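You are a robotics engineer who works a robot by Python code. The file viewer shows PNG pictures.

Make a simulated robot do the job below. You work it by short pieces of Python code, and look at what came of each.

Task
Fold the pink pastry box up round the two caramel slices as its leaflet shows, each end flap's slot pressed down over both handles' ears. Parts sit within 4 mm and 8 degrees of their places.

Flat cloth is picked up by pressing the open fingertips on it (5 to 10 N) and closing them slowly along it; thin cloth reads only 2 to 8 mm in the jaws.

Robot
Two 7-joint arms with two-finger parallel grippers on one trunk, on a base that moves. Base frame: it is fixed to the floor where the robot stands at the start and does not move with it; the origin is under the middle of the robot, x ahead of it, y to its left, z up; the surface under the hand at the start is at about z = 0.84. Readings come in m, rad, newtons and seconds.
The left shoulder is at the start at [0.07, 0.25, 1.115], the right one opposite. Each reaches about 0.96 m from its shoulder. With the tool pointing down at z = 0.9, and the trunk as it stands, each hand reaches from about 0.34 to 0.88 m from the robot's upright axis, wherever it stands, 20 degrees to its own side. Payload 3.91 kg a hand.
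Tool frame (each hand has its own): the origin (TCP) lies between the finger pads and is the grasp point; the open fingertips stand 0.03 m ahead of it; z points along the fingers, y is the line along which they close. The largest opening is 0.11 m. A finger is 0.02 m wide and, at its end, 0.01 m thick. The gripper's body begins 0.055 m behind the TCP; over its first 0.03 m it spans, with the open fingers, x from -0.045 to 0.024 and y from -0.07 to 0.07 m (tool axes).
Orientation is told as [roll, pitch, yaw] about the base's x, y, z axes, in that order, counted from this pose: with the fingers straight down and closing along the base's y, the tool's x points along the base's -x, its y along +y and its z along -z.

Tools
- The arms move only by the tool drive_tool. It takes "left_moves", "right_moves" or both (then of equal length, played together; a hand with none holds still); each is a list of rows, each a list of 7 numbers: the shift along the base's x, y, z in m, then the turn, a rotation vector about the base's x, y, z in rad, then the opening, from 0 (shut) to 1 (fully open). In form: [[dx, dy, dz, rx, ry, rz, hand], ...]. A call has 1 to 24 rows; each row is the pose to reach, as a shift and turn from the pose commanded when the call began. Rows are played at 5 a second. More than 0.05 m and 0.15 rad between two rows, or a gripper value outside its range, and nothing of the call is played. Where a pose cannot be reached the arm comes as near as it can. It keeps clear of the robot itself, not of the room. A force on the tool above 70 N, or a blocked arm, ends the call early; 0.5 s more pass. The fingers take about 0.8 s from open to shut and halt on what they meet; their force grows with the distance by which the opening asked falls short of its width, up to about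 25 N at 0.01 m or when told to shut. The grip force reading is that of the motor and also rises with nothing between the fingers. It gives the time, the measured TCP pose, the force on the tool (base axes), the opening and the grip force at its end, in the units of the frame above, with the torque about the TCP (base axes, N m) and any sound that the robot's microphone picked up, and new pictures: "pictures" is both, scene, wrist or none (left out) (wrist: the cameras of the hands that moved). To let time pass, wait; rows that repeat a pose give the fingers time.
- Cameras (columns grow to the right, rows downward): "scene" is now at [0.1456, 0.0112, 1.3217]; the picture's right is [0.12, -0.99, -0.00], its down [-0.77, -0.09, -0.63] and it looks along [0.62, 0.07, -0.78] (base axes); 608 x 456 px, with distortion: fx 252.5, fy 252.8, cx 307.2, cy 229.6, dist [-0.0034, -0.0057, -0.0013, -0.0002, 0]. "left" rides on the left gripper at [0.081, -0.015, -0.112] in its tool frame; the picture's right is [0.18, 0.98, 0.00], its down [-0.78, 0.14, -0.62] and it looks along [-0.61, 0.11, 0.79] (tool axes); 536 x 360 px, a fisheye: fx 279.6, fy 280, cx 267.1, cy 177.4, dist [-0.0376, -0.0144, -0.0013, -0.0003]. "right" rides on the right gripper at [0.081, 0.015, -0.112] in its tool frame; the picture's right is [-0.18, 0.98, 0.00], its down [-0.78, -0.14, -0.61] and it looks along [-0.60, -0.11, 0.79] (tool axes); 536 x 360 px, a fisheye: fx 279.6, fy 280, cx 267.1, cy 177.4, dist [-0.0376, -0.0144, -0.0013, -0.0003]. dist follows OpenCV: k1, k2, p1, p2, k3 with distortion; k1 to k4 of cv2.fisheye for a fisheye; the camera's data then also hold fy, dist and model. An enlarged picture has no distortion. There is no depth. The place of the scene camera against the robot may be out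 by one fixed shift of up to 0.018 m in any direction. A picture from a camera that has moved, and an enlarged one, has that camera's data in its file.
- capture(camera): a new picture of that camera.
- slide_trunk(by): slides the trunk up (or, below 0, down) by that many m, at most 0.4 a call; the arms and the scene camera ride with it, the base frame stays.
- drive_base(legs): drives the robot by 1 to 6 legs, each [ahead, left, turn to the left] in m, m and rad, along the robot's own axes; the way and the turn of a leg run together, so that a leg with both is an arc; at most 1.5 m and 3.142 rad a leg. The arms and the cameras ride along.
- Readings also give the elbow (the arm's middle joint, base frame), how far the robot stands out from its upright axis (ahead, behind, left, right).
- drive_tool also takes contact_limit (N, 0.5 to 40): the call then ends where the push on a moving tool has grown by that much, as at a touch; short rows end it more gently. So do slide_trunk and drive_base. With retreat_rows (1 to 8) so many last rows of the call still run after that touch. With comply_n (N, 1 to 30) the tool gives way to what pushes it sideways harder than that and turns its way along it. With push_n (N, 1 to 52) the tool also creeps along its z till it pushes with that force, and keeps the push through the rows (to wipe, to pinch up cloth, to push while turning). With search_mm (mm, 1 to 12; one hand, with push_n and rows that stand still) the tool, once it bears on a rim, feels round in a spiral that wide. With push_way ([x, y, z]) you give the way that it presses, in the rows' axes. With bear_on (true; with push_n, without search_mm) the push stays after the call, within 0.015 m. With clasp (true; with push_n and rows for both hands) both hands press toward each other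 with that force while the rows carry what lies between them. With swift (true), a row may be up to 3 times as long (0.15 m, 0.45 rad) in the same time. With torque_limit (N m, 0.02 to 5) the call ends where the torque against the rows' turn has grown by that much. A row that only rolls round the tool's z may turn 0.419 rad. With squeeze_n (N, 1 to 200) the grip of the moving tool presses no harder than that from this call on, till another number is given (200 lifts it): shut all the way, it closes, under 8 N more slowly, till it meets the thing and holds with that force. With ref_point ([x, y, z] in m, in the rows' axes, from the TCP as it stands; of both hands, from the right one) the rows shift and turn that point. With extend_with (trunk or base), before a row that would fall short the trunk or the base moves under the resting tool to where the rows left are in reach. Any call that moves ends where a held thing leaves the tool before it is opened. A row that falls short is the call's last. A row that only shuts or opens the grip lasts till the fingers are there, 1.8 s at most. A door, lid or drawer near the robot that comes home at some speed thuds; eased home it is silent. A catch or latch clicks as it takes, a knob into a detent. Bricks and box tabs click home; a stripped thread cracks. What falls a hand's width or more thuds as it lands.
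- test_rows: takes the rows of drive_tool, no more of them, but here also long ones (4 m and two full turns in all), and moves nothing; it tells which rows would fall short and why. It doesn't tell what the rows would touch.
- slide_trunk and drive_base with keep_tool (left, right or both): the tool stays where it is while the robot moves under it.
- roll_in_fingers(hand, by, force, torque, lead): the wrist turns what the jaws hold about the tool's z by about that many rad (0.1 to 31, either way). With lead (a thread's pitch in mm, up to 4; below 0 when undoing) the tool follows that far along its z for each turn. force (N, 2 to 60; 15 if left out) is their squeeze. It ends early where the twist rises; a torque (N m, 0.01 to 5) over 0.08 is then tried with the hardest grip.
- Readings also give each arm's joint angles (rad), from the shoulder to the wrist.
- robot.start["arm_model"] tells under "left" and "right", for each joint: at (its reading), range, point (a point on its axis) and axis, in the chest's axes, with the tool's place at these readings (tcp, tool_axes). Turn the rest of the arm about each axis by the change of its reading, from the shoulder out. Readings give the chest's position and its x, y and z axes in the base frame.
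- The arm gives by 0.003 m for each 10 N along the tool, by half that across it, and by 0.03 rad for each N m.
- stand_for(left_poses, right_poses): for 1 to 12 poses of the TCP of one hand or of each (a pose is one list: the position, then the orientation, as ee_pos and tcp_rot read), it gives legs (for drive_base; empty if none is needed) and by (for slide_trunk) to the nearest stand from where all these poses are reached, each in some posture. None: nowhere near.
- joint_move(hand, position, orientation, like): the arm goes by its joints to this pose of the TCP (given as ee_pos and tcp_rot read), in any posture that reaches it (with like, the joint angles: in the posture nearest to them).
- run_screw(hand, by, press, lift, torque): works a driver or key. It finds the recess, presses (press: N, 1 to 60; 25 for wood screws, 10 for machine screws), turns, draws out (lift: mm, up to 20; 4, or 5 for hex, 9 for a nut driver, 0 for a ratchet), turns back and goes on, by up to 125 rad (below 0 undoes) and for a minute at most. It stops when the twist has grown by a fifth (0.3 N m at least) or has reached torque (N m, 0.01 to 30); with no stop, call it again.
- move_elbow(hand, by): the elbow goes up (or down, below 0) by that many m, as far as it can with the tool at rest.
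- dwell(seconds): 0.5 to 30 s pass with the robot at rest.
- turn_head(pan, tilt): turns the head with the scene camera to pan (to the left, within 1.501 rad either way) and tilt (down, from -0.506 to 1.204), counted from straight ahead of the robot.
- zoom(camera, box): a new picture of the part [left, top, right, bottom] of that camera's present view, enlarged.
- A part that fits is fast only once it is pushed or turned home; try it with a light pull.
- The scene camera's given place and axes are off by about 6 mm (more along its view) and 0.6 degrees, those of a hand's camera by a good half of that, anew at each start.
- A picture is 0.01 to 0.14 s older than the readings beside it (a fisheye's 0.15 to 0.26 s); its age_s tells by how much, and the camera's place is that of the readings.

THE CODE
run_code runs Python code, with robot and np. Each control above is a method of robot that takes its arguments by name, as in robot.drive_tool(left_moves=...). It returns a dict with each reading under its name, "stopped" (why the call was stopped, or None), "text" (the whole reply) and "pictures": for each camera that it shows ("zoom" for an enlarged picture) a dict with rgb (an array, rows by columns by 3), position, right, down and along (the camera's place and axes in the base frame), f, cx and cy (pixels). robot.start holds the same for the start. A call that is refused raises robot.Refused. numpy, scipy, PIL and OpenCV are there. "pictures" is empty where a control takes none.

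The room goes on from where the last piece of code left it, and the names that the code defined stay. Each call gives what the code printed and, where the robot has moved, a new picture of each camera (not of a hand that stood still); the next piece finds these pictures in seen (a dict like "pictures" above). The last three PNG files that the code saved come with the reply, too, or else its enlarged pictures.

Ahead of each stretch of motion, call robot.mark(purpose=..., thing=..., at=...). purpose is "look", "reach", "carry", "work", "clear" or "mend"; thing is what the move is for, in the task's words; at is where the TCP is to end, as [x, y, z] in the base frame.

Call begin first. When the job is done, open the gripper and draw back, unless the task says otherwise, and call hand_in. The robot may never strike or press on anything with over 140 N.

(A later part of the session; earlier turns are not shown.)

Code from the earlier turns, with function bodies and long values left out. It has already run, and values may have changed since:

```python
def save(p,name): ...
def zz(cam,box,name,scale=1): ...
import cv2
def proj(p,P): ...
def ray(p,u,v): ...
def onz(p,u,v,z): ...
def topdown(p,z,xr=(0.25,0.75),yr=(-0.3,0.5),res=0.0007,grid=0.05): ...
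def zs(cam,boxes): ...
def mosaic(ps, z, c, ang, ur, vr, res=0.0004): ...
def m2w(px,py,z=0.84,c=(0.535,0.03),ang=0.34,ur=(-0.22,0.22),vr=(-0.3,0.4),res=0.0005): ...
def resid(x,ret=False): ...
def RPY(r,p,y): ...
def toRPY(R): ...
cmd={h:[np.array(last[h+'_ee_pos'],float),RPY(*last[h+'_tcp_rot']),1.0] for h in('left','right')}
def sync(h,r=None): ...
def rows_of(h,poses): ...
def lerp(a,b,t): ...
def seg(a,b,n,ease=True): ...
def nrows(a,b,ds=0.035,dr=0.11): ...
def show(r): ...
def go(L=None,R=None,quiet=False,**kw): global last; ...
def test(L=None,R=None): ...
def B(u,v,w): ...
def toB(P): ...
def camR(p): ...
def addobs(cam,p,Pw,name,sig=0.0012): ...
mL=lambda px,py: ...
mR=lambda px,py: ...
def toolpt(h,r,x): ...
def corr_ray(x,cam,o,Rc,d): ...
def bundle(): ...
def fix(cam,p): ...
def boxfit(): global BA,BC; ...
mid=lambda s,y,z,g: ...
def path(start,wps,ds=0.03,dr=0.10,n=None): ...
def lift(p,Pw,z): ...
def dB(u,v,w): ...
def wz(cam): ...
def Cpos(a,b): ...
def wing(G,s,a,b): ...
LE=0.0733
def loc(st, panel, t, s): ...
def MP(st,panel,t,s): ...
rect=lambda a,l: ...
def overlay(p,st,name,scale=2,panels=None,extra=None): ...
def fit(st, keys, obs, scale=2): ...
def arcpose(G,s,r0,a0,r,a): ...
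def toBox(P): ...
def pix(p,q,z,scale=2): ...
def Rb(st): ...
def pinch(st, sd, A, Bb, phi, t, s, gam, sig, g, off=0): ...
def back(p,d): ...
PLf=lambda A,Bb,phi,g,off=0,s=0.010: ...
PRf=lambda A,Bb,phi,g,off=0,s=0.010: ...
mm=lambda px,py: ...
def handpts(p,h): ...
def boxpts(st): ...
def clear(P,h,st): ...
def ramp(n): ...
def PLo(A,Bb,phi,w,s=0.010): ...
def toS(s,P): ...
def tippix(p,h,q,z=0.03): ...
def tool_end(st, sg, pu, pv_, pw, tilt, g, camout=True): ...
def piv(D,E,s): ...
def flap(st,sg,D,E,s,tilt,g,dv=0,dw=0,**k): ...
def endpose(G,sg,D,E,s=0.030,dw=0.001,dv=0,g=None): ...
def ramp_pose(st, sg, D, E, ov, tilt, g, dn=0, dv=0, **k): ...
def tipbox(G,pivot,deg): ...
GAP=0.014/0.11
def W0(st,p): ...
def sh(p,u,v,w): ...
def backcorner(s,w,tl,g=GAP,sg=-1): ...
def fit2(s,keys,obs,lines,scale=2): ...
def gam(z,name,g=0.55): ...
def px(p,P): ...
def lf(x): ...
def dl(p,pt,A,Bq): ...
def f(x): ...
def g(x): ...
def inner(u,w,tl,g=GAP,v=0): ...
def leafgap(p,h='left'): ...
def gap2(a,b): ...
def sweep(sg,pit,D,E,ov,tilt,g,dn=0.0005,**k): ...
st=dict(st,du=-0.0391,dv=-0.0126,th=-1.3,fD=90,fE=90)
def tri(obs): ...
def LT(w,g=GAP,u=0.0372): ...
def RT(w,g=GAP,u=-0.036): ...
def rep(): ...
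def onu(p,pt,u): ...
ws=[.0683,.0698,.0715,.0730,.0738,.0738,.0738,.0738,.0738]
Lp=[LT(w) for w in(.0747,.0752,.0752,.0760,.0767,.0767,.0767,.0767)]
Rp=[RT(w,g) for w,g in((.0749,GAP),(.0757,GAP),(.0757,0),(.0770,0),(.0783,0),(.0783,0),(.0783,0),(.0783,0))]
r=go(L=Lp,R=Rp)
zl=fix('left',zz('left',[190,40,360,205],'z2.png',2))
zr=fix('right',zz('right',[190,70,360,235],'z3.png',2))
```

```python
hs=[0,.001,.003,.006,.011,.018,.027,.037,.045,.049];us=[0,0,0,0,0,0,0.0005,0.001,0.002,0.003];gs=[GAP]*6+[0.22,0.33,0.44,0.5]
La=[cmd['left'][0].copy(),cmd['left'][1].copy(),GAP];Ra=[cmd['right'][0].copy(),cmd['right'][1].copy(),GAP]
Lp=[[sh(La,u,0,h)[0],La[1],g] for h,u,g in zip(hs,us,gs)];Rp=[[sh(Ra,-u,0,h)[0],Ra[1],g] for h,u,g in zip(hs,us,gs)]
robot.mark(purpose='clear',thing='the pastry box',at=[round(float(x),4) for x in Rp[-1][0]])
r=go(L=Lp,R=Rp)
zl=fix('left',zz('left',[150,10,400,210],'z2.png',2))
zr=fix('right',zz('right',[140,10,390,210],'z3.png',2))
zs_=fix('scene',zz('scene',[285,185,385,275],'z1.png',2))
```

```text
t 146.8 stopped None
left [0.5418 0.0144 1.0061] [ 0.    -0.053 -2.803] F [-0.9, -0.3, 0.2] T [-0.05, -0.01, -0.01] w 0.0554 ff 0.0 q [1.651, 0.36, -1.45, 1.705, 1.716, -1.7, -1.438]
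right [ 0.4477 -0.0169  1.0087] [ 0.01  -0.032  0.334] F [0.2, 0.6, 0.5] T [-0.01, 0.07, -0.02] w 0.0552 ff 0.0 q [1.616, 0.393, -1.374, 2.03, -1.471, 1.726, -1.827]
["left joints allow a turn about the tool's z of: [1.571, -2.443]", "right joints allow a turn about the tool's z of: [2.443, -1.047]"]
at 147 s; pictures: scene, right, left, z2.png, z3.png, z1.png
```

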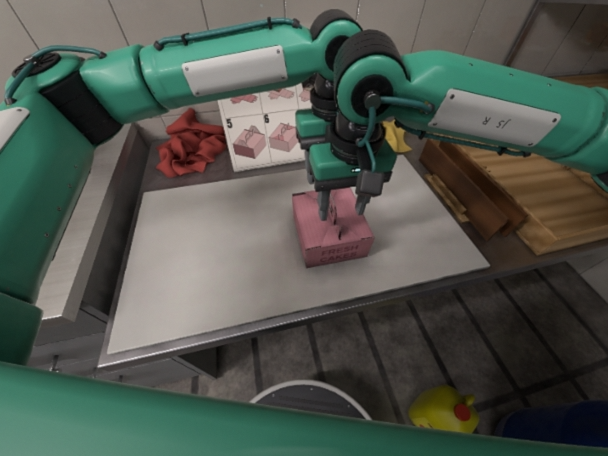

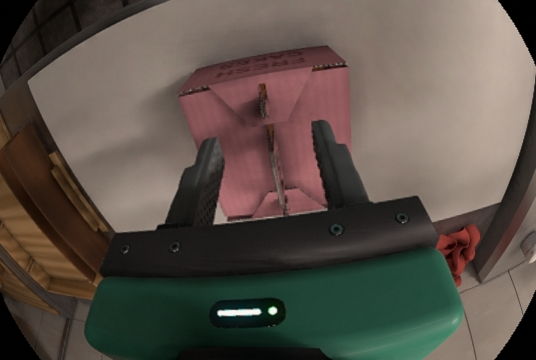

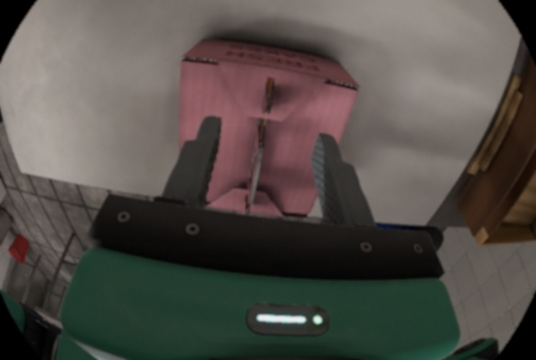

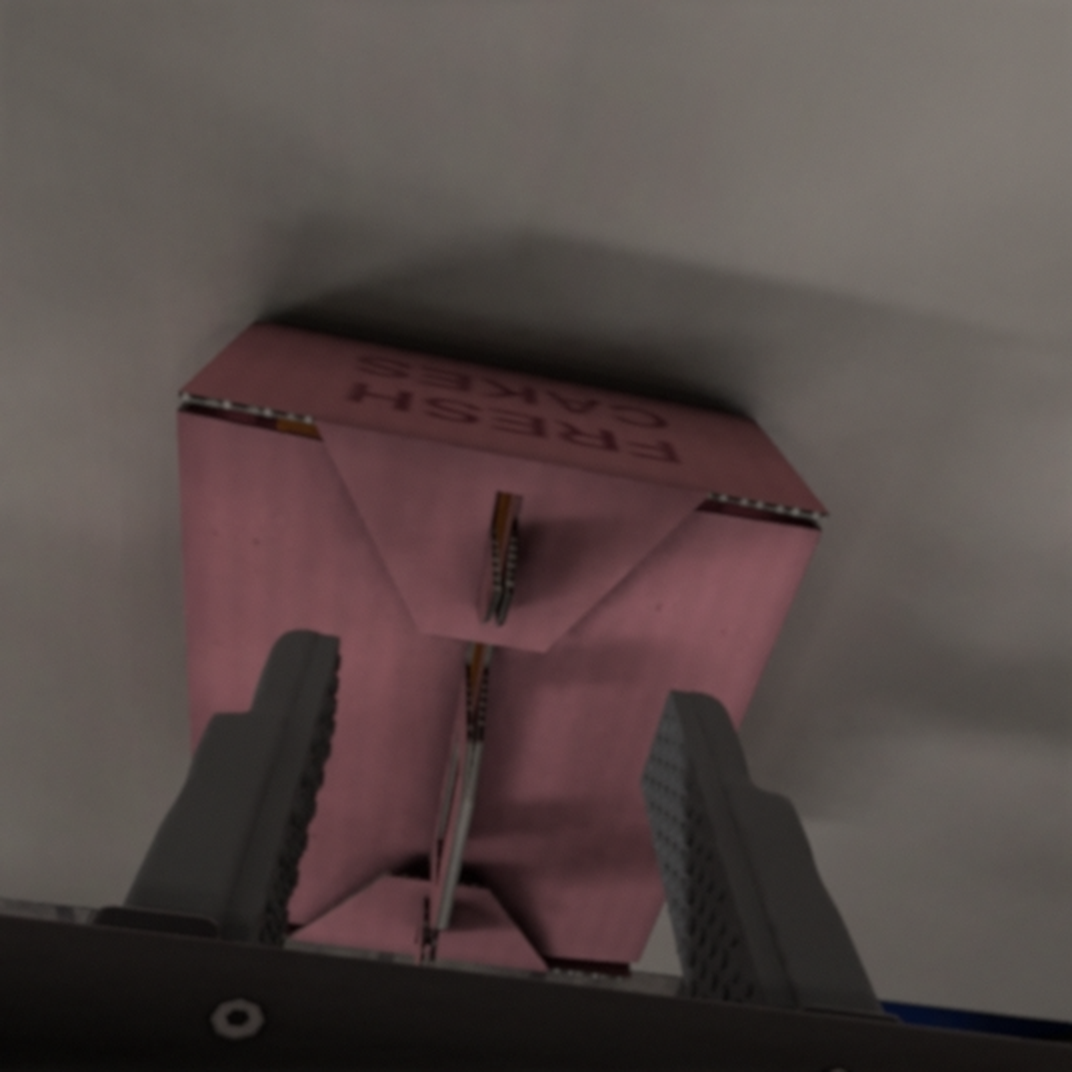

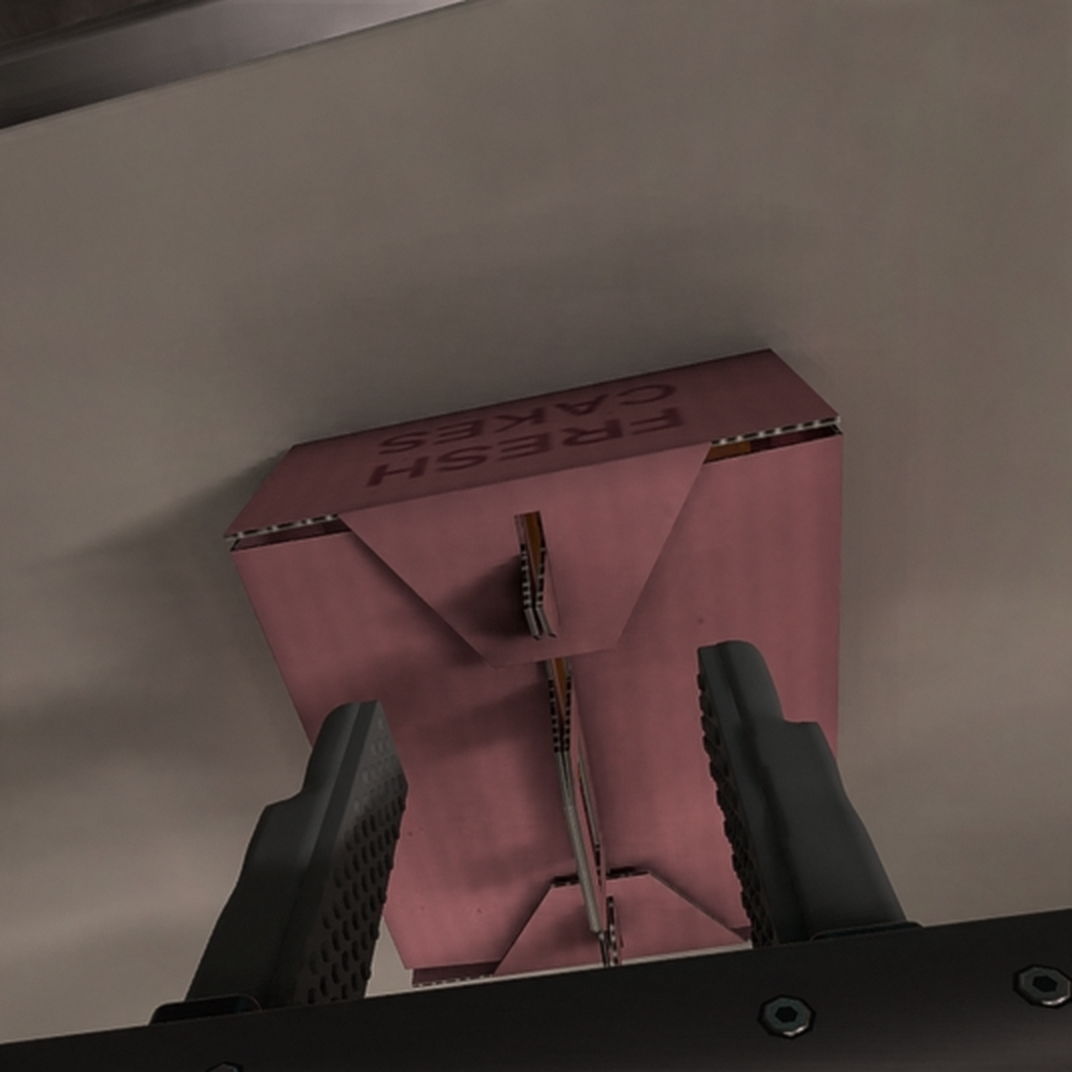

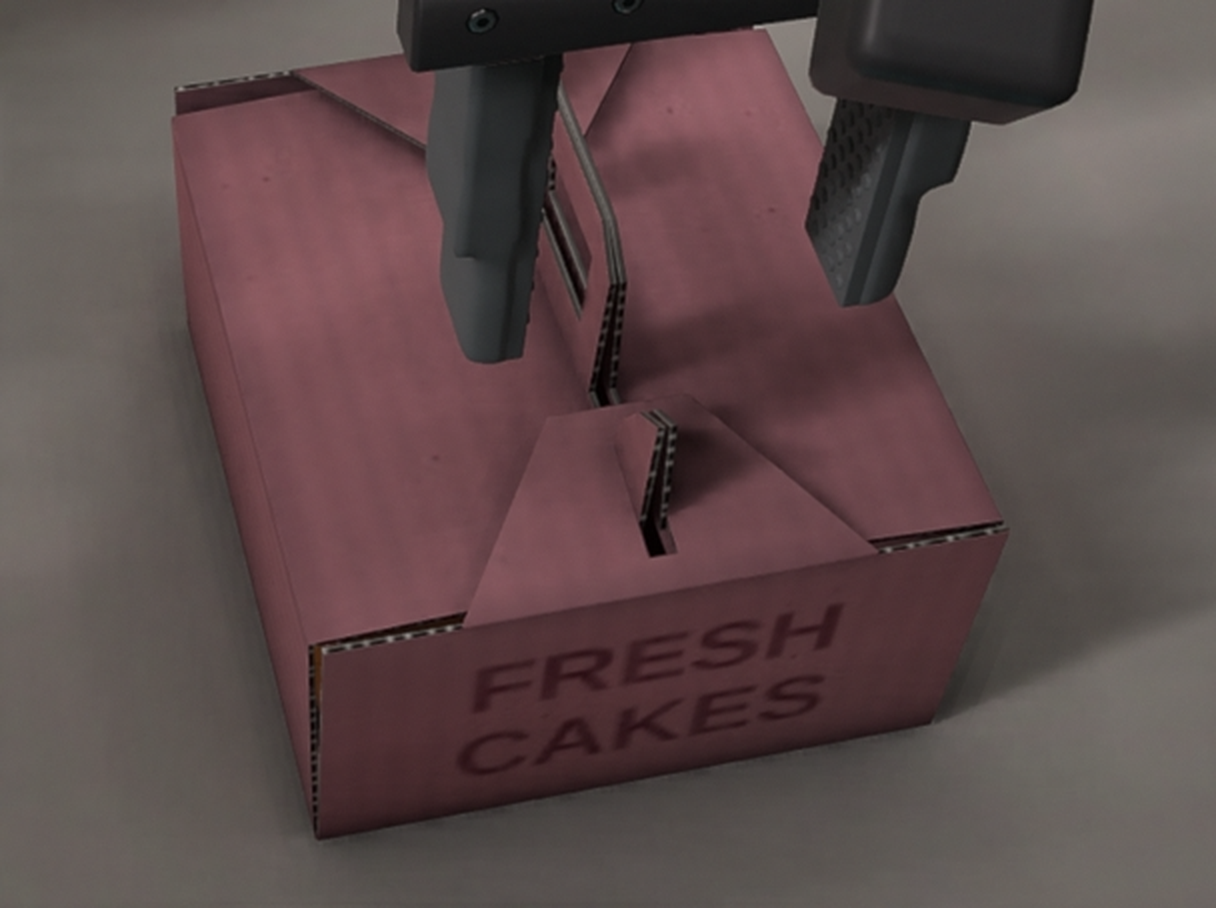

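```python
T={'n tip+':[(zr,(615,647)),(zl,(390,875)),(zs_,(549,416))],'n tip-':[(zr,(494,667)),(zl,(485,888)),(zs_,(690,393))],
'f tip+':[(zr,(647,870)),(zl,(424,632))],'f tip-':[(zr,(552,882)),(zl,(544,653))],
'n base+':[(zr,(712,442)),(zs_,(464,628))],'n base-':[(zr,(338,513)),(zs_,(880,554))],
'f base+':[(zl,(317,421)),(zs_,(292,70))],'f top+':[(zl,(179,393)),(zs_,(175,86))],'f roof+':[(zl,(178,411)),(zs_,(173,118))],
'n top+':[(zr,(839,417)),(zs_,(324,653))],'n bot+':[(zr,(769,349)),(zs_,(319,838))],'n bot-':[(zr,(295,445)),(zs_,(932,723))],
'post n':[(zr,(562,752)),(zs_,(617,284))]}
for k,o in T.items():
    X,e=tri(o);print(k,np.round(X*1000,1),round(e*1000,1))
s=dict(st,nD=87,fD=87,nE=80,fE=80)
fit2(s,['du','dv','th','nD','nE'],[(zr,(494,667),'nE',-0.0143,0.039),(zr,(615,647),'nE',0.0143,0.039),(zr,(338,513),'nE',-0.04,0),(zr,(712,442),'nE',0.04,0),(zr,(225,535),'nD',-0.066,LE),(zr,(839,417),'nD',0.066,LE),(zr,(295,445),'nD',-0.066,0),(zr,(769,349),'nD',0.066,0),(zl,(390,875),'nE',0.0143,0.039),(zl,(485,888),'nE',-0.0143,0.039),(zs_,(549,416),'nE',0.0143,0.039),(zs_,(690,393),'nE',-0.0143,0.039)],[])
s2=dict(s)
fit2(s2,['du','dv','th','fD','fE'],[(zl,(424,632),'fE',0.0143,0.039),(zl,(544,653),'fE',-0.0143,0.039),(zl,(317,421),'fE',0.04,0),(zl,(707,493),'fE',-0.04,0),(zl,(179,393),'fD',0.066,LE),(zl,(828,514),'fD',-0.066,LE),(zl,(256,324),'fD',0.066,0),(zl,(751,418),'fD',-0.066,0),(zr,(647,870),'fE',0.0143,0.039),(zr,(552,882),'fE',-0.0143,0.039)],[])
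A1={k:zz(k,b,'tmp_%s.png'%k,1)['rgb'] for k,b in(('right',[225,75,305,135]),('left',[230,70,310,130]))}
za=fix('right',zz('right',[225,75,305,135],'z1.png',2));zb=fix('left',zz('left',[230,70,310,130],'z2.png',2));zc=fix('right',zz('right',[245,170,325,225],'z3.png',2))
```

```text
n tip+ [-34.9  12.3  79.6] 2.1
n tip- [-35.  -15.1  79.6] 0.7
f tip+ [36.8 11.9 76.8] 1.3
f tip- [ 36.6 -15.1  76.6] 1.5
n base+ [-74.2  39.3  73.3] 0.0
n base- [-74.4 -40.1  73.4] 0.2
f base+ [75.9 38.4 72.5] 1.5
f top+ [76.2 64.4 72.5] 1.2
f roof+ [71.3 65.9 68. ] 1.2
n top+ [-73.9  65.1  72.5] 0.2
n bot+ [-70.6  65.2   0.2] 0.2
n bot- [-70.6 -66.2   0.4] 0.4
post n [-26.3  -0.6 104.9] 0.1
{'du': -0.0389, 'dv': -0.0134, 'th': -1.4, 'nD': 87.4, 'nE': 82.7} [ -3   1  -1   0  -3   2   0   2  -6   2   2   3  -3   0   1   1 -13   0
  -3   2  -2   3   1   2]
{'du': -0.0366, 'dv': -0.0152, 'th': -1.0, 'fD': 87.9, 'fE': 87.3} [ -6  -3   1  -3  -5  -1   2   1  -4   2   2   3  -2  -1   3   3  -5   1
 -10   3]
at 147 s; pictures: z1.png, z2.png, z3.png
```

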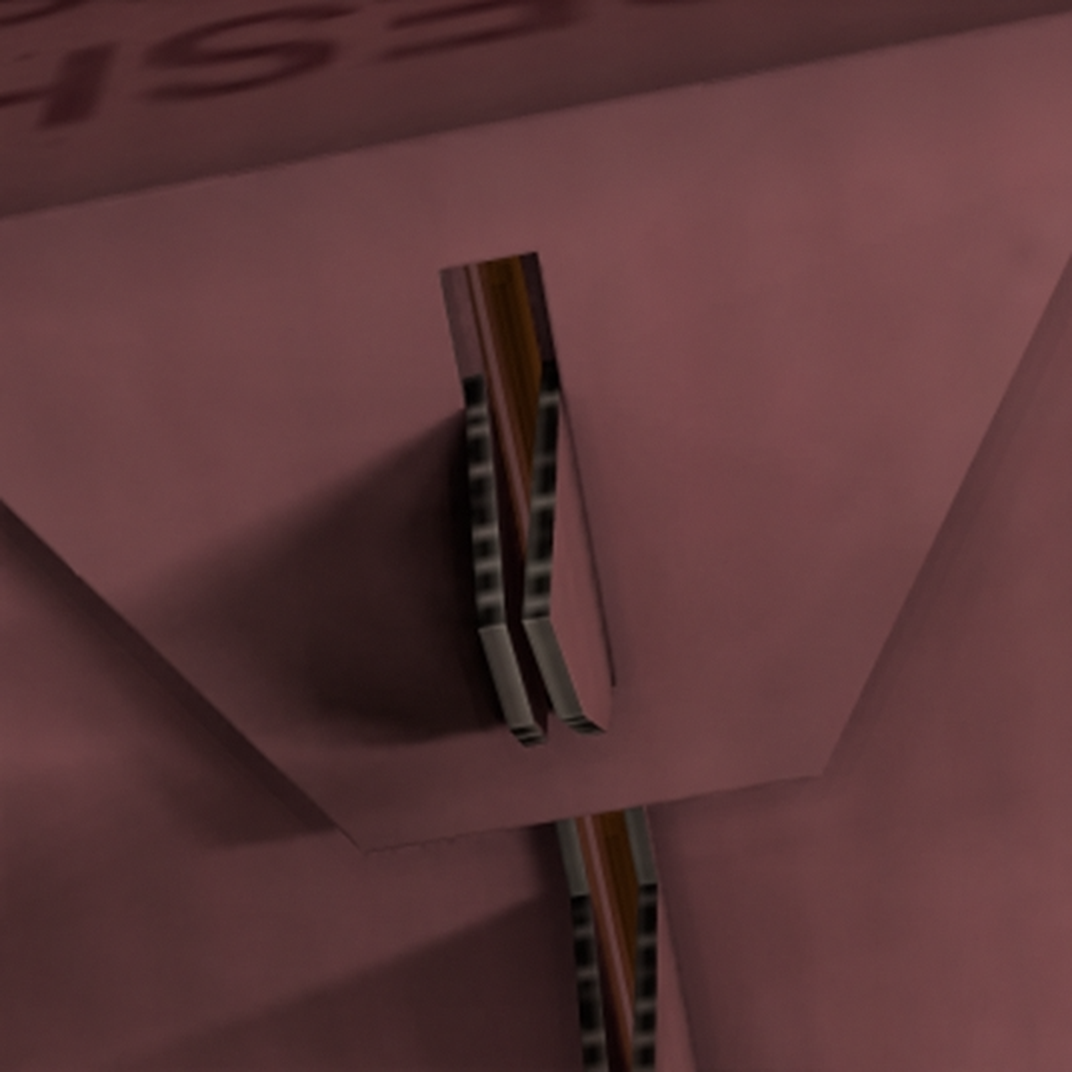

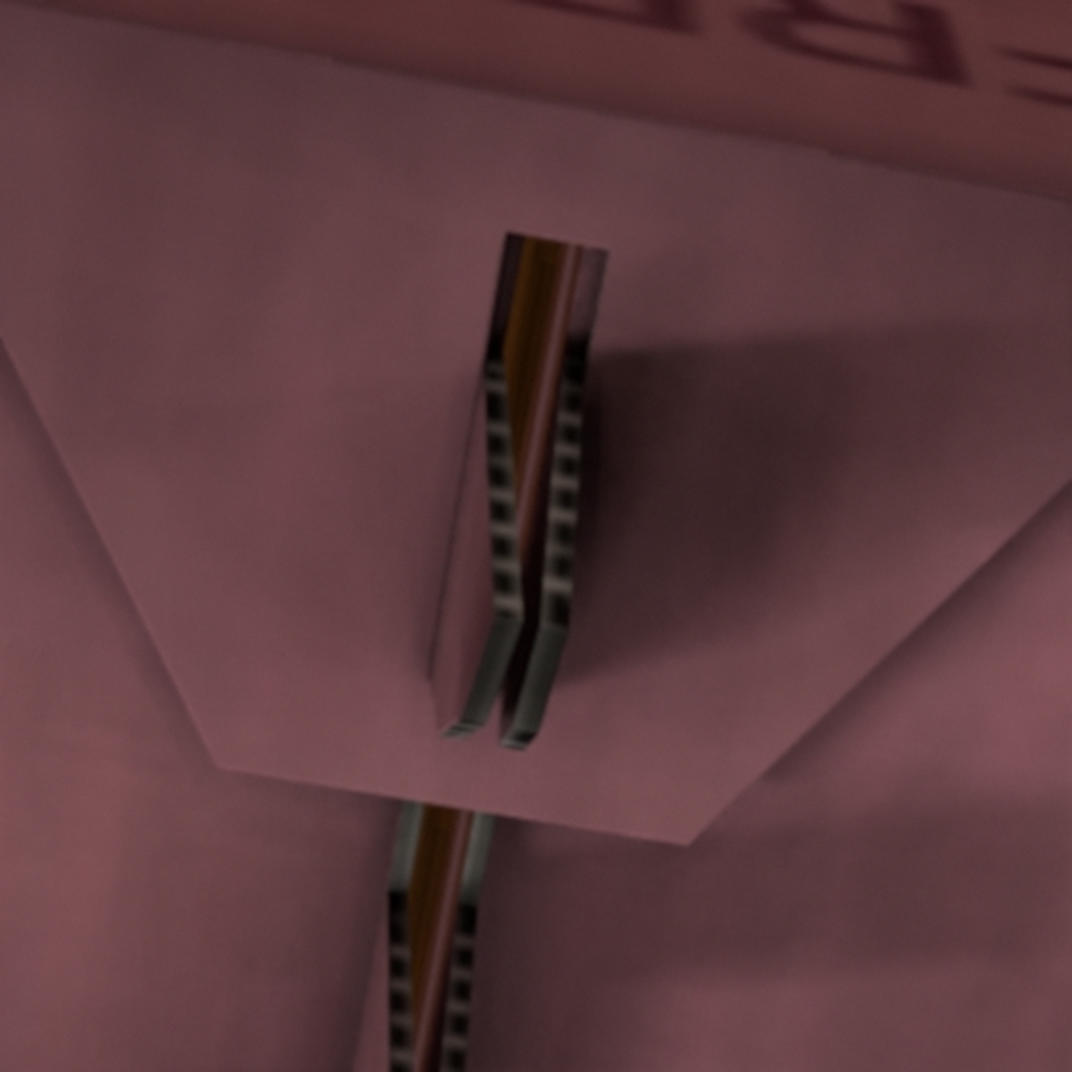

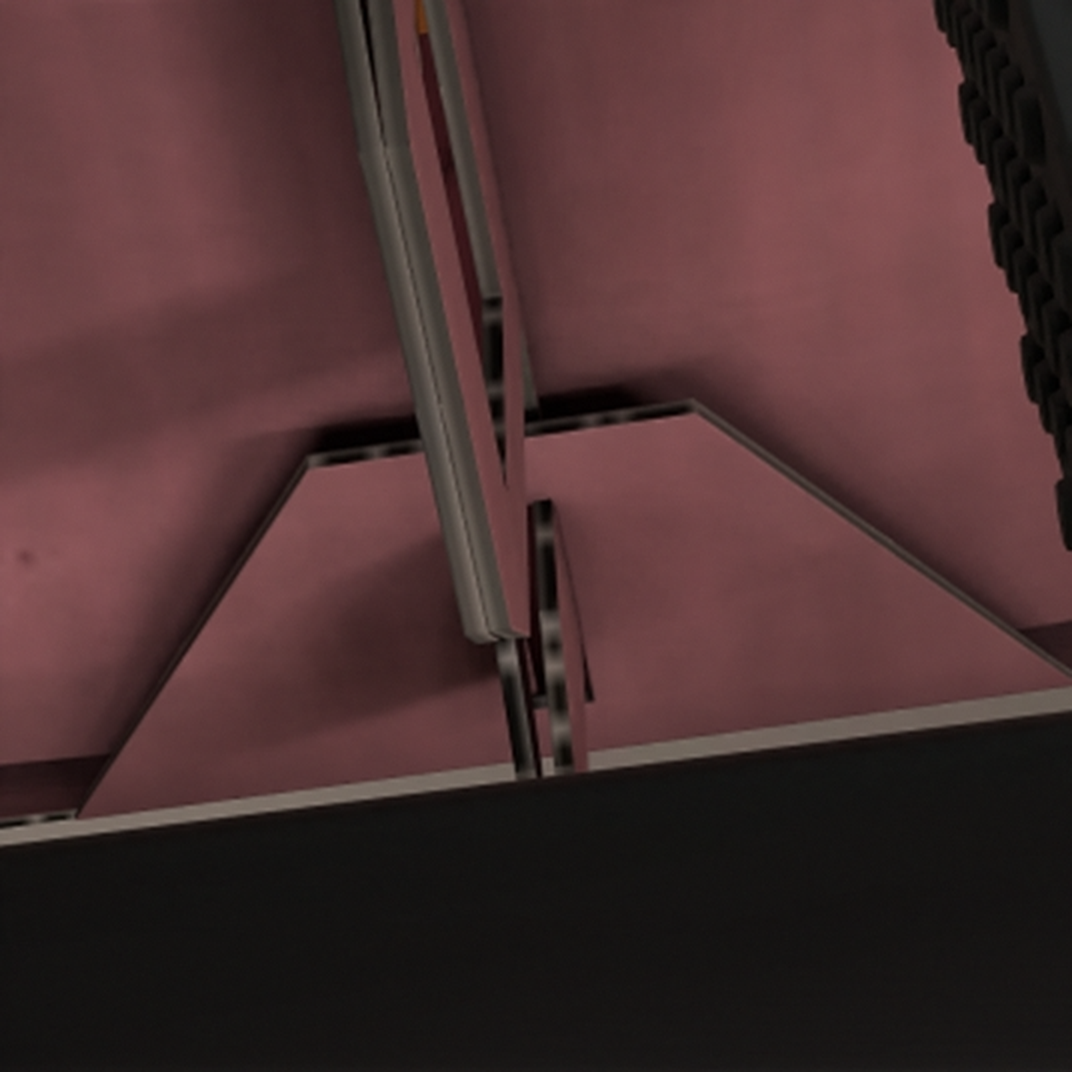

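```python
zd=fix('left',zz('left',[215,165,295,220],'z4.png',2));ze=fix('scene',zz('scene',[312,215,362,252],'z5.png',2))
robot.mark(purpose='clear',thing='the pastry box',at=[round(float(x),4) for x in cmd['right'][0]])
r=robot.dwell(seconds=3);last=r
za2=fix('right',zz('right',[225,75,305,135],'z1.png',2));zb2=fix('left',zz('left',[230,70,310,130],'tmp.png',2));zc2=fix('right',zz('right',[245,170,325,225],'tmp.png',2))
zd2=fix('left',zz('left',[215,165,295,220],'z2.png',2));ze2=fix('scene',zz('scene',[312,215,362,252],'z3.png',2))
def shift(a,b,c,h=40):
    A=cv2.cvtColor(a['rgb'],cv2.COLOR_RGB2GRAY).astype(np.float32);Bq=cv2.cvtColor(b['rgb'],cv2.COLOR_RGB2GRAY).astype(np.float32)
    x,y=c[0]//2,c[1]//2;h//=2;t=A[y-h:y+h,x-h:x+h];m=cv2.matchTemplate(Bq[y-h-12:y+h+12,x-h-12:x+h+12],t,cv2.TM_CCOEFF_NORMED)
    j,i=np.unravel_index(m.argmax(),m.shape);return (2*(int(i)-12),2*(int(j)-12),round(float(m.max()),2))
print('near: tip',shift(za,za2,(361,850),60),shift(za,za2,(824,774),60),'ear',shift(za,za2,(530,640)),'slot',shift(za,za2,(490,260),70))
print('far: tip',shift(zc,zc2,(693,402),60),shift(zc,zc2,(308,458),60),'handle',shift(zc,zc2,(490,635)))
print('scene',shift(ze,ze2,(600,300),200))
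```

```text
near: tip (2, -2, 0.98) (2, -2, 0.95) ear (4, -2, 0.98) slot (2, -2, 0.99)
far: tip (2, -2, 0.99) (2, 0, 1.0) handle (2, -2, 0.99)
scene (0, 0, 1.0)
at 150 s; pictures: scene, tmp.png, z2.png, z3.png
```

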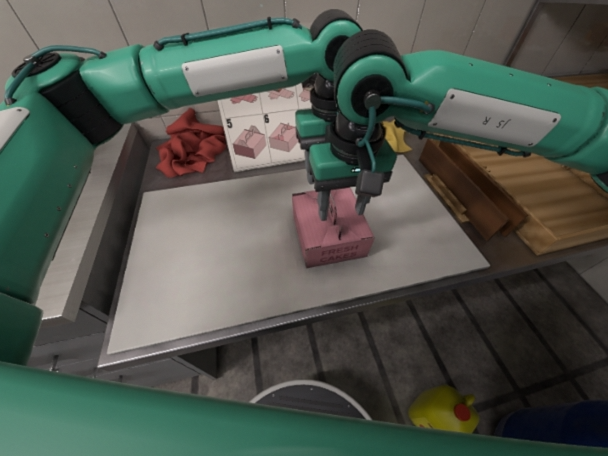

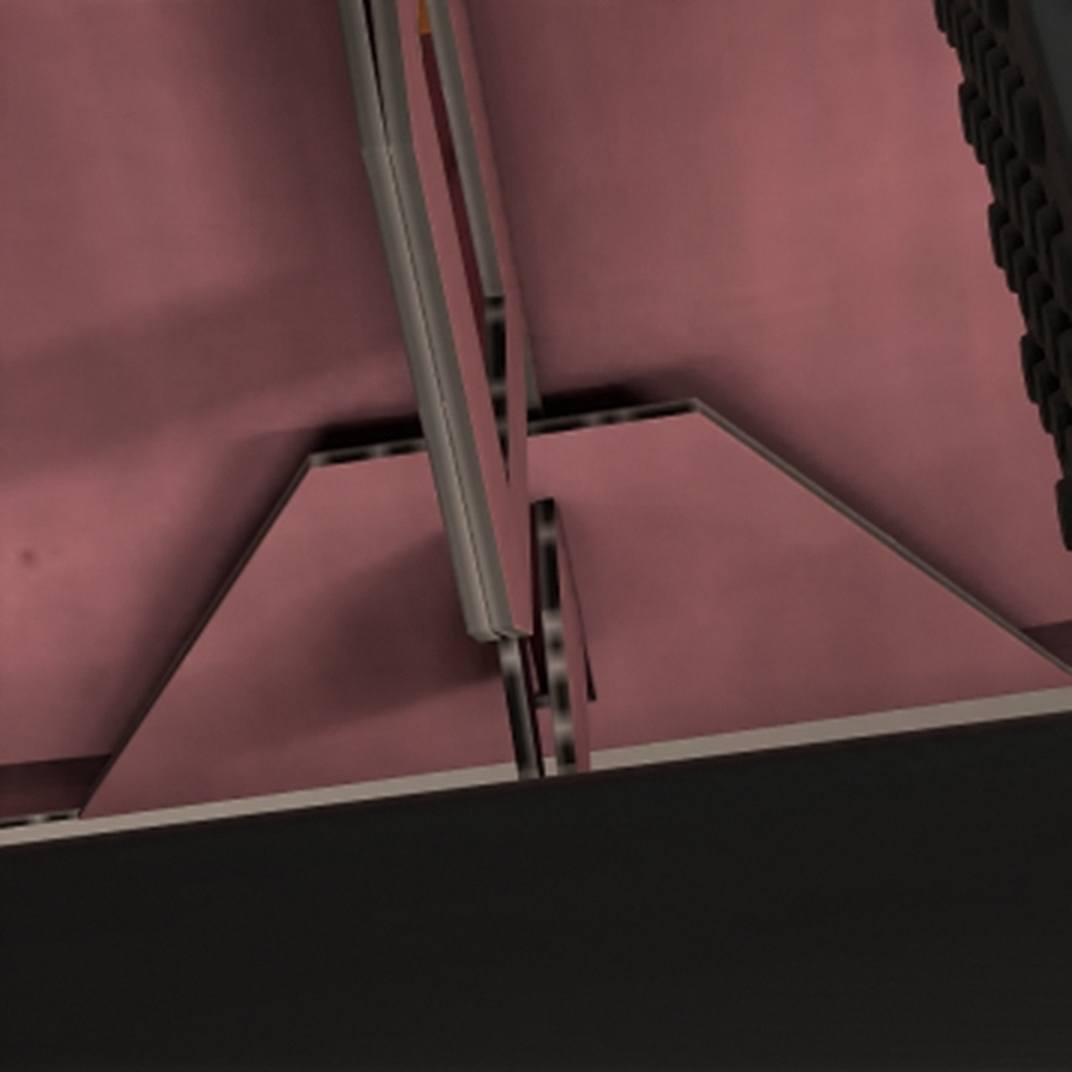

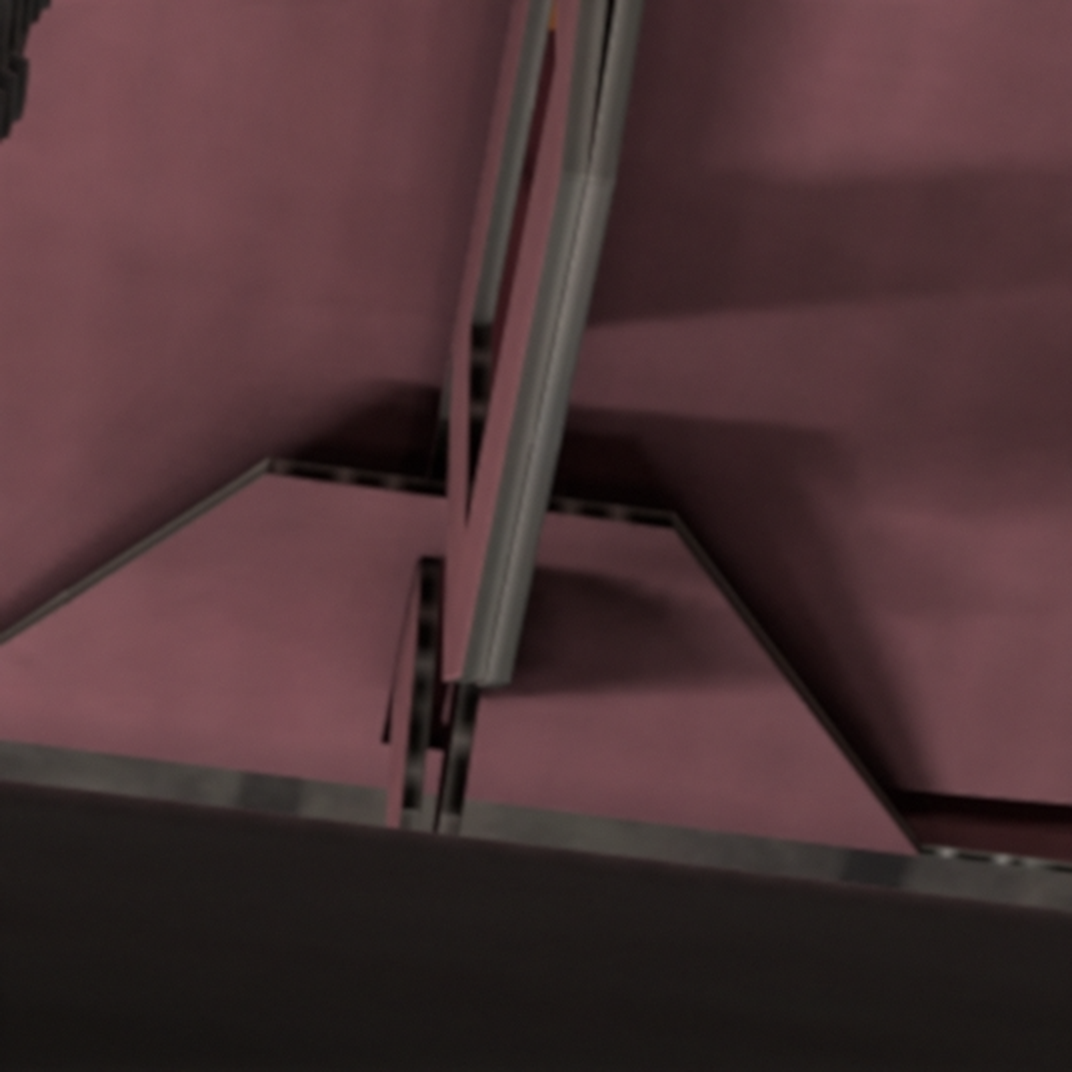

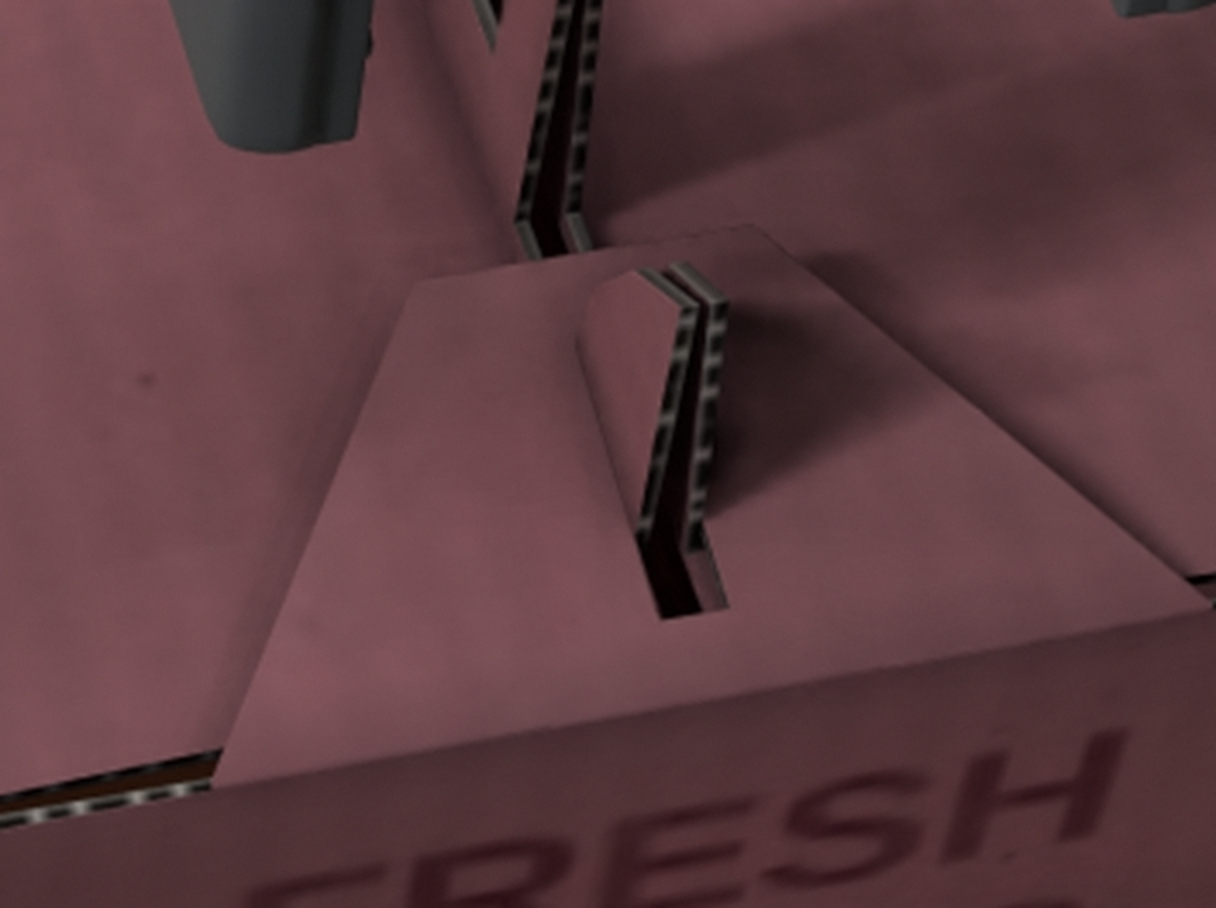

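```python
zr2=fix('right',zz('right',[140,10,390,210],'tmp.png',2));zl2=fix('left',zz('left',[150,10,400,210],'tmp.png',2))
T={'n tip+':[(za2,(826,772)),(zd2,(266,474)),(ze2,(413,284))],'n tip-':[(za2,(363,848)),(zd2,(672,526)),(ze2,(751,224))],
'n tip+ RL':[(za2,(826,772)),(zd2,(266,474))],'n tip- RL':[(za2,(363,848)),(zd2,(672,526))],
'n base- RL':[(zr,(338,513)),(zd2,(918,853))],'n base- RS':[(zr,(338,513)),(ze2,(1213,609))],'n base+ RS':[(zr,(712,442)),(ze2,(211,789))],
'f tip+':[(zc2,(696,412)),(zb,(218,768))],'f tip-':[(zc2,(312,467)),(zb,(691,845))],'f base-':[(zc2,(80,819)),(zl,(707,493))],
'n slot':[(za2,(442,267)),(ze2,(730,608))],'n slot+':[(za2,(539,249)),(ze2,(661,619)),(zd2,(382,742))],'f slot+':[(zb,(507,232)),(zc2,(596,699))]}
for k,o in T.items():
    X,e=tri(o);print(k,np.round(X*1000,1),round(e*1000,1))
g1=fix('right',zz('right',[290,45,360,85],'z1.png',2));g2=fix('right',zz('right',[172,75,232,105],'z2.png',2));g3=fix('left',zz('left',[172,45,242,85],'z3.png',2))
```

```text
n tip+ [-35.3  13.   79.8] 1.5
n tip- [-35.  -15.1  79.6] 1.2
n tip+ RL [-35.3  12.8  79.9] 1.3
n tip- RL [-35.2 -15.3  79.5] 1.0
n base- RL [-73.6 -41.4  71.4] 0.9
n base- RS [-74.3 -40.2  73.2] 0.2
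n base+ RS [-74.   39.4  72.7] 0.1
f tip+ [37.2 12.6 78. ] 1.3
f tip- [ 37.4 -15.2  78. ] 1.6
f base- [ 76.4 -40.6  73.1] 1.1
n slot [-68.1  -2.9  75.8] 0.2
n slot+ [-66.8   1.5  73.6] 1.4
f slot+ [69.3  1.6 74.1] 1.4
at 150 s; pictures: z1.png, z2.png, z3.png
```

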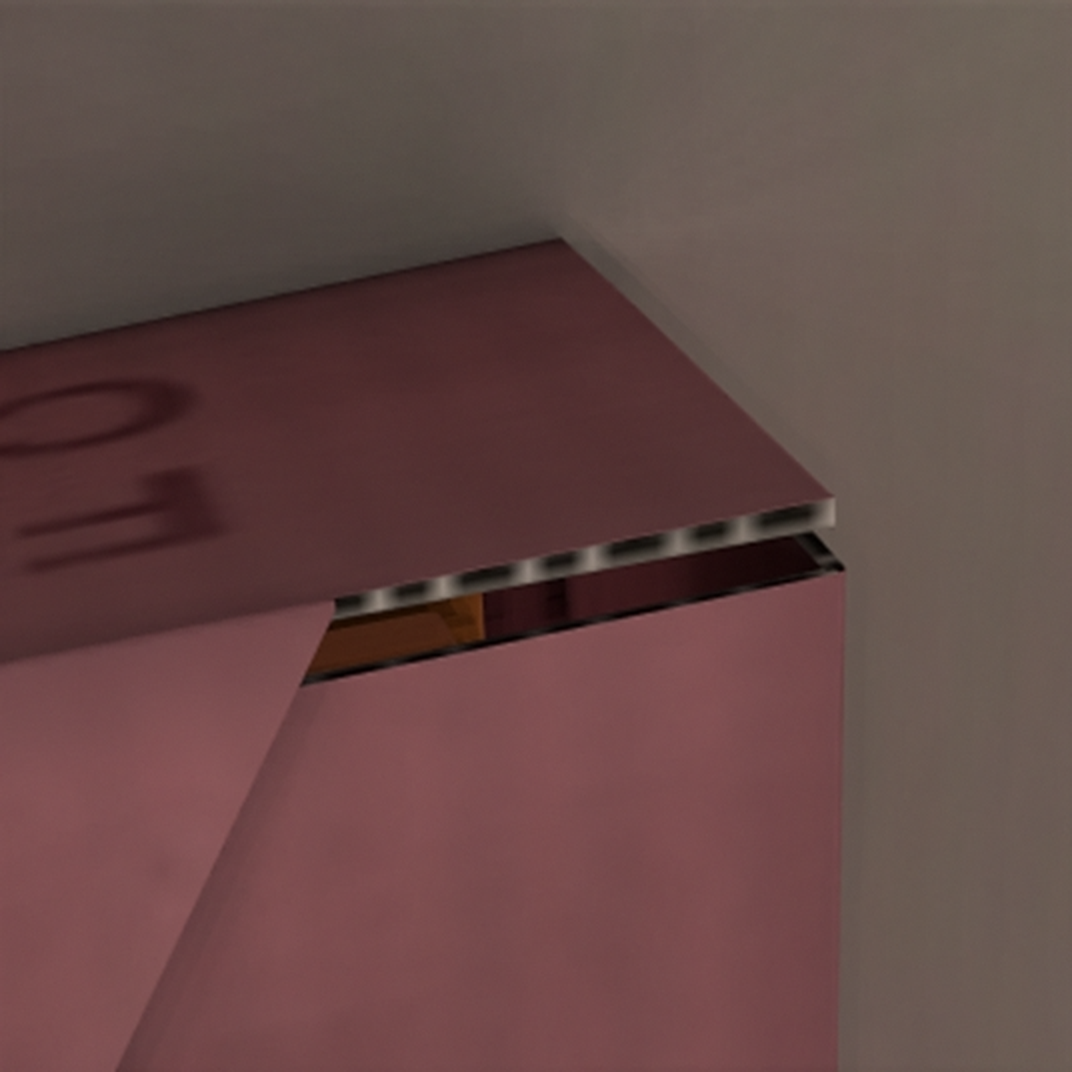

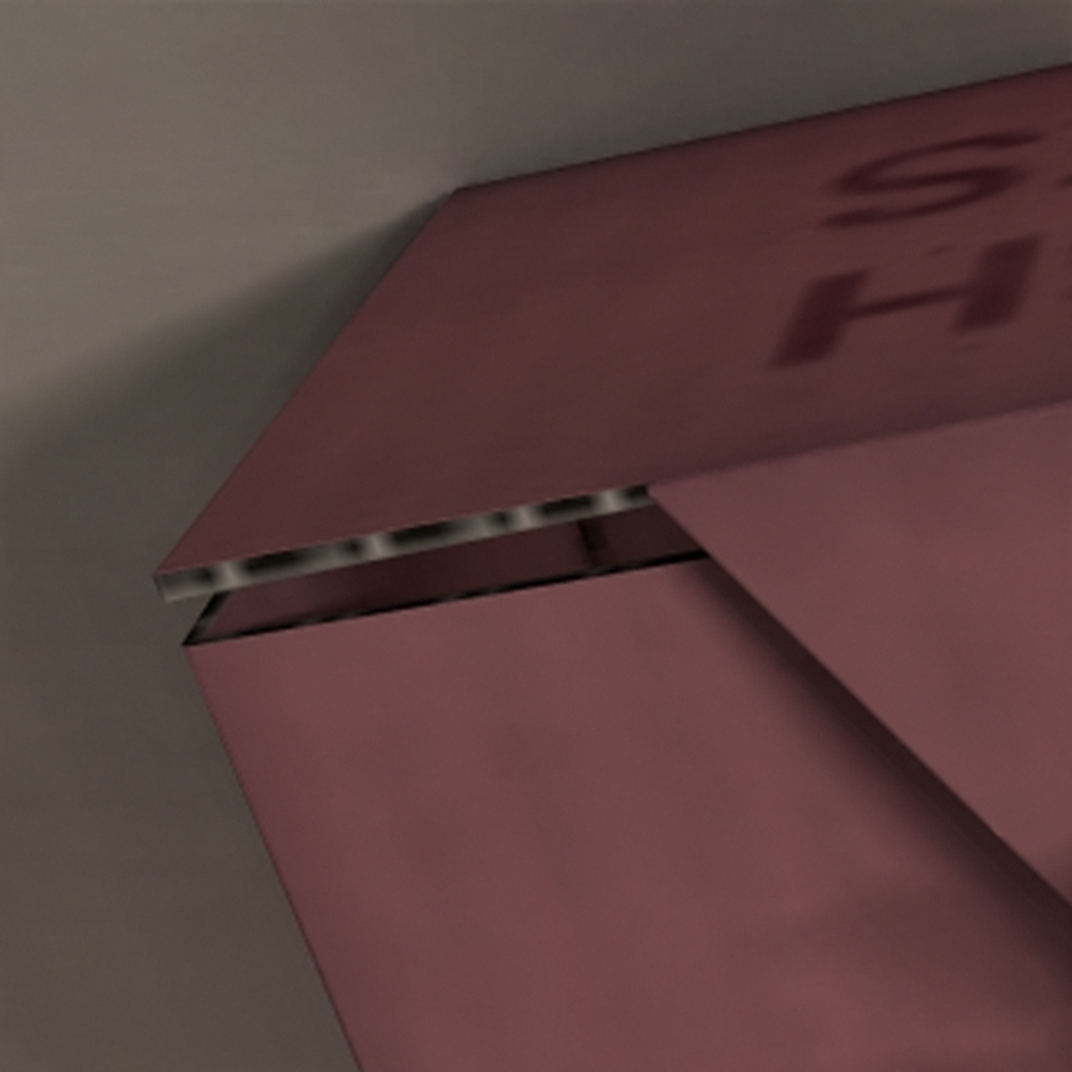

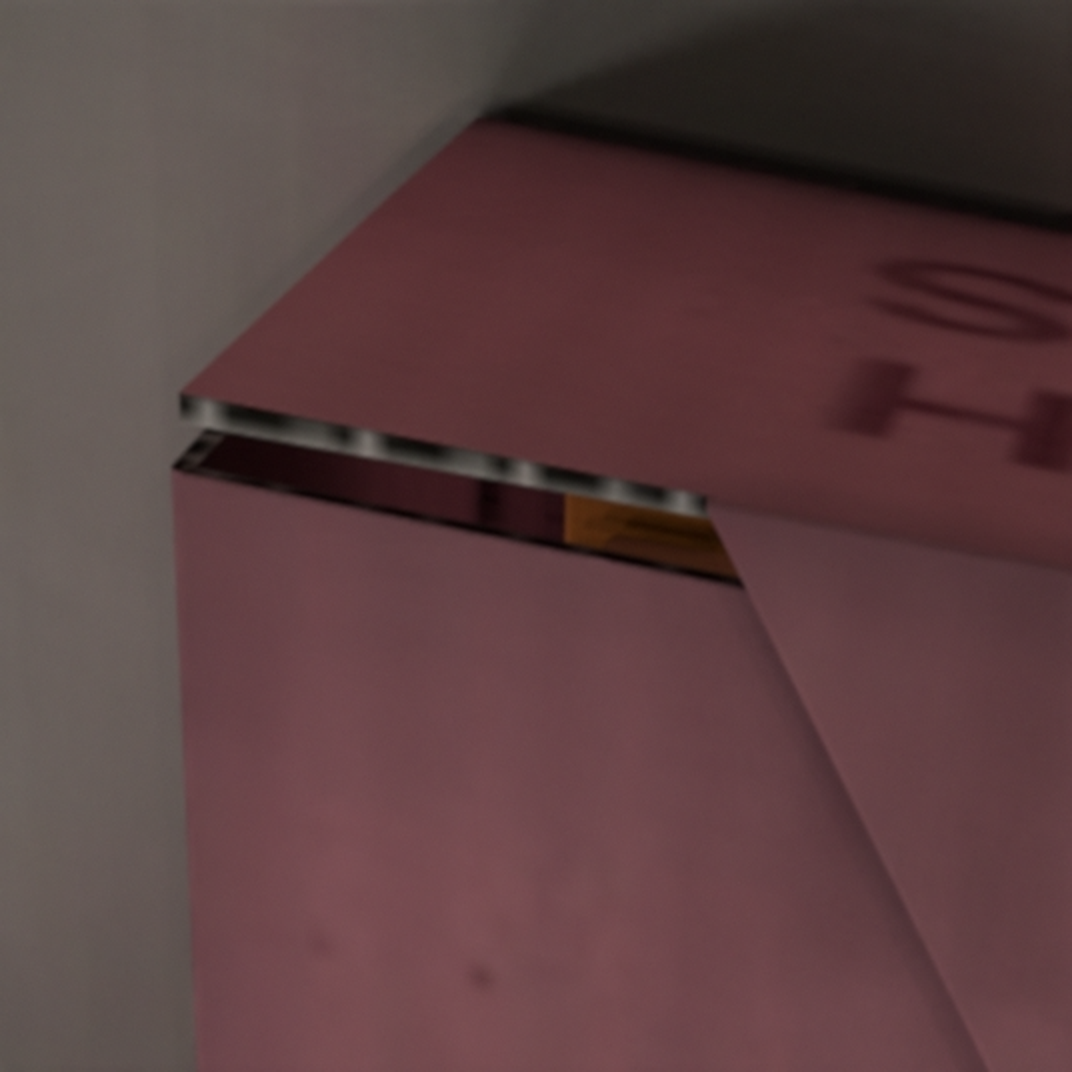

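```python
def onw(p,pt,w):
    o,d=ray(p,pt[0]/2-0.5,pt[1]/2-0.5);a=toS(st,o);b=toS(st,o+d)-a;return np.round((a+b*(w-a[2])/b[2])*1000,1)
print('left slice edge',onw(g1,(484,618),0.0015),onw(g3,(564,518),0.0015),'outline',onw(g1,(560,600),0),onw(g3,(488,505),0),'right outline',onw(g2,(592,542),0))
gs=[0.38,0.25,GAP]+[GAP]*10
wl=[.119,.108,.097,.087,.0805,.0765,.0747,.0747,.0747,.0747,.0747]
def LT(w,g=GAP,u=0.0385): return tool_end(st,1,u,-0.0007,w,2.5,g)
def RT(w,g=GAP,u=-0.0365): return tool_end(st,-1,u,0.0002,w,2.3,g)
Lp=[LT(w,g) for w,g in zip(wl,gs)];Rp=[RT(w+0.0005,g) for w,g in zip(wl,gs)]
print(min(gap2(a,b) for a,b in zip(Lp,Rp)))
t_=test(L=Lp,R=Rp)
if 'every row is in reach' in t_['text']:
    robot.mark(purpose='work',thing="both end flaps' slots pressed down over the ears",at=[round(float(x),4) for x in Rp[-1][0]])
    r=go(L=Lp,R=Rp,quiet=True);print(r['stopped']);rep()
    zl=fix('left',zz('left',[225,105,305,195],'z2.png',2))
    zr=fix('right',zz('right',[225,105,305,195],'z3.png',2))
    zs_=fix('scene',zz('scene',[285,185,385,275],'z1.png',2))
```

```text
left slice edge [-47.4  59.2   1.5] [50.  57.3  1.5] outline [-47.1  64.9   0. ] [49.4 62.8  0. ] right outline [-46.6 -65.    0. ]
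0.012
every row is in reach
None
['left_mean force: [-0.4, -0.43, 0.72]', 'right_mean force: [-1.01, 0.55, 2.24]']
left inner [38.8 -1.3 76.2] outer [58.8 -1.2 75.3]
right inner [-36.    0.   75.9] outer [-56.    0.1  75.1]
at 152 s; pictures: scene, right, left, z2.png, z3.png, z1.png
```

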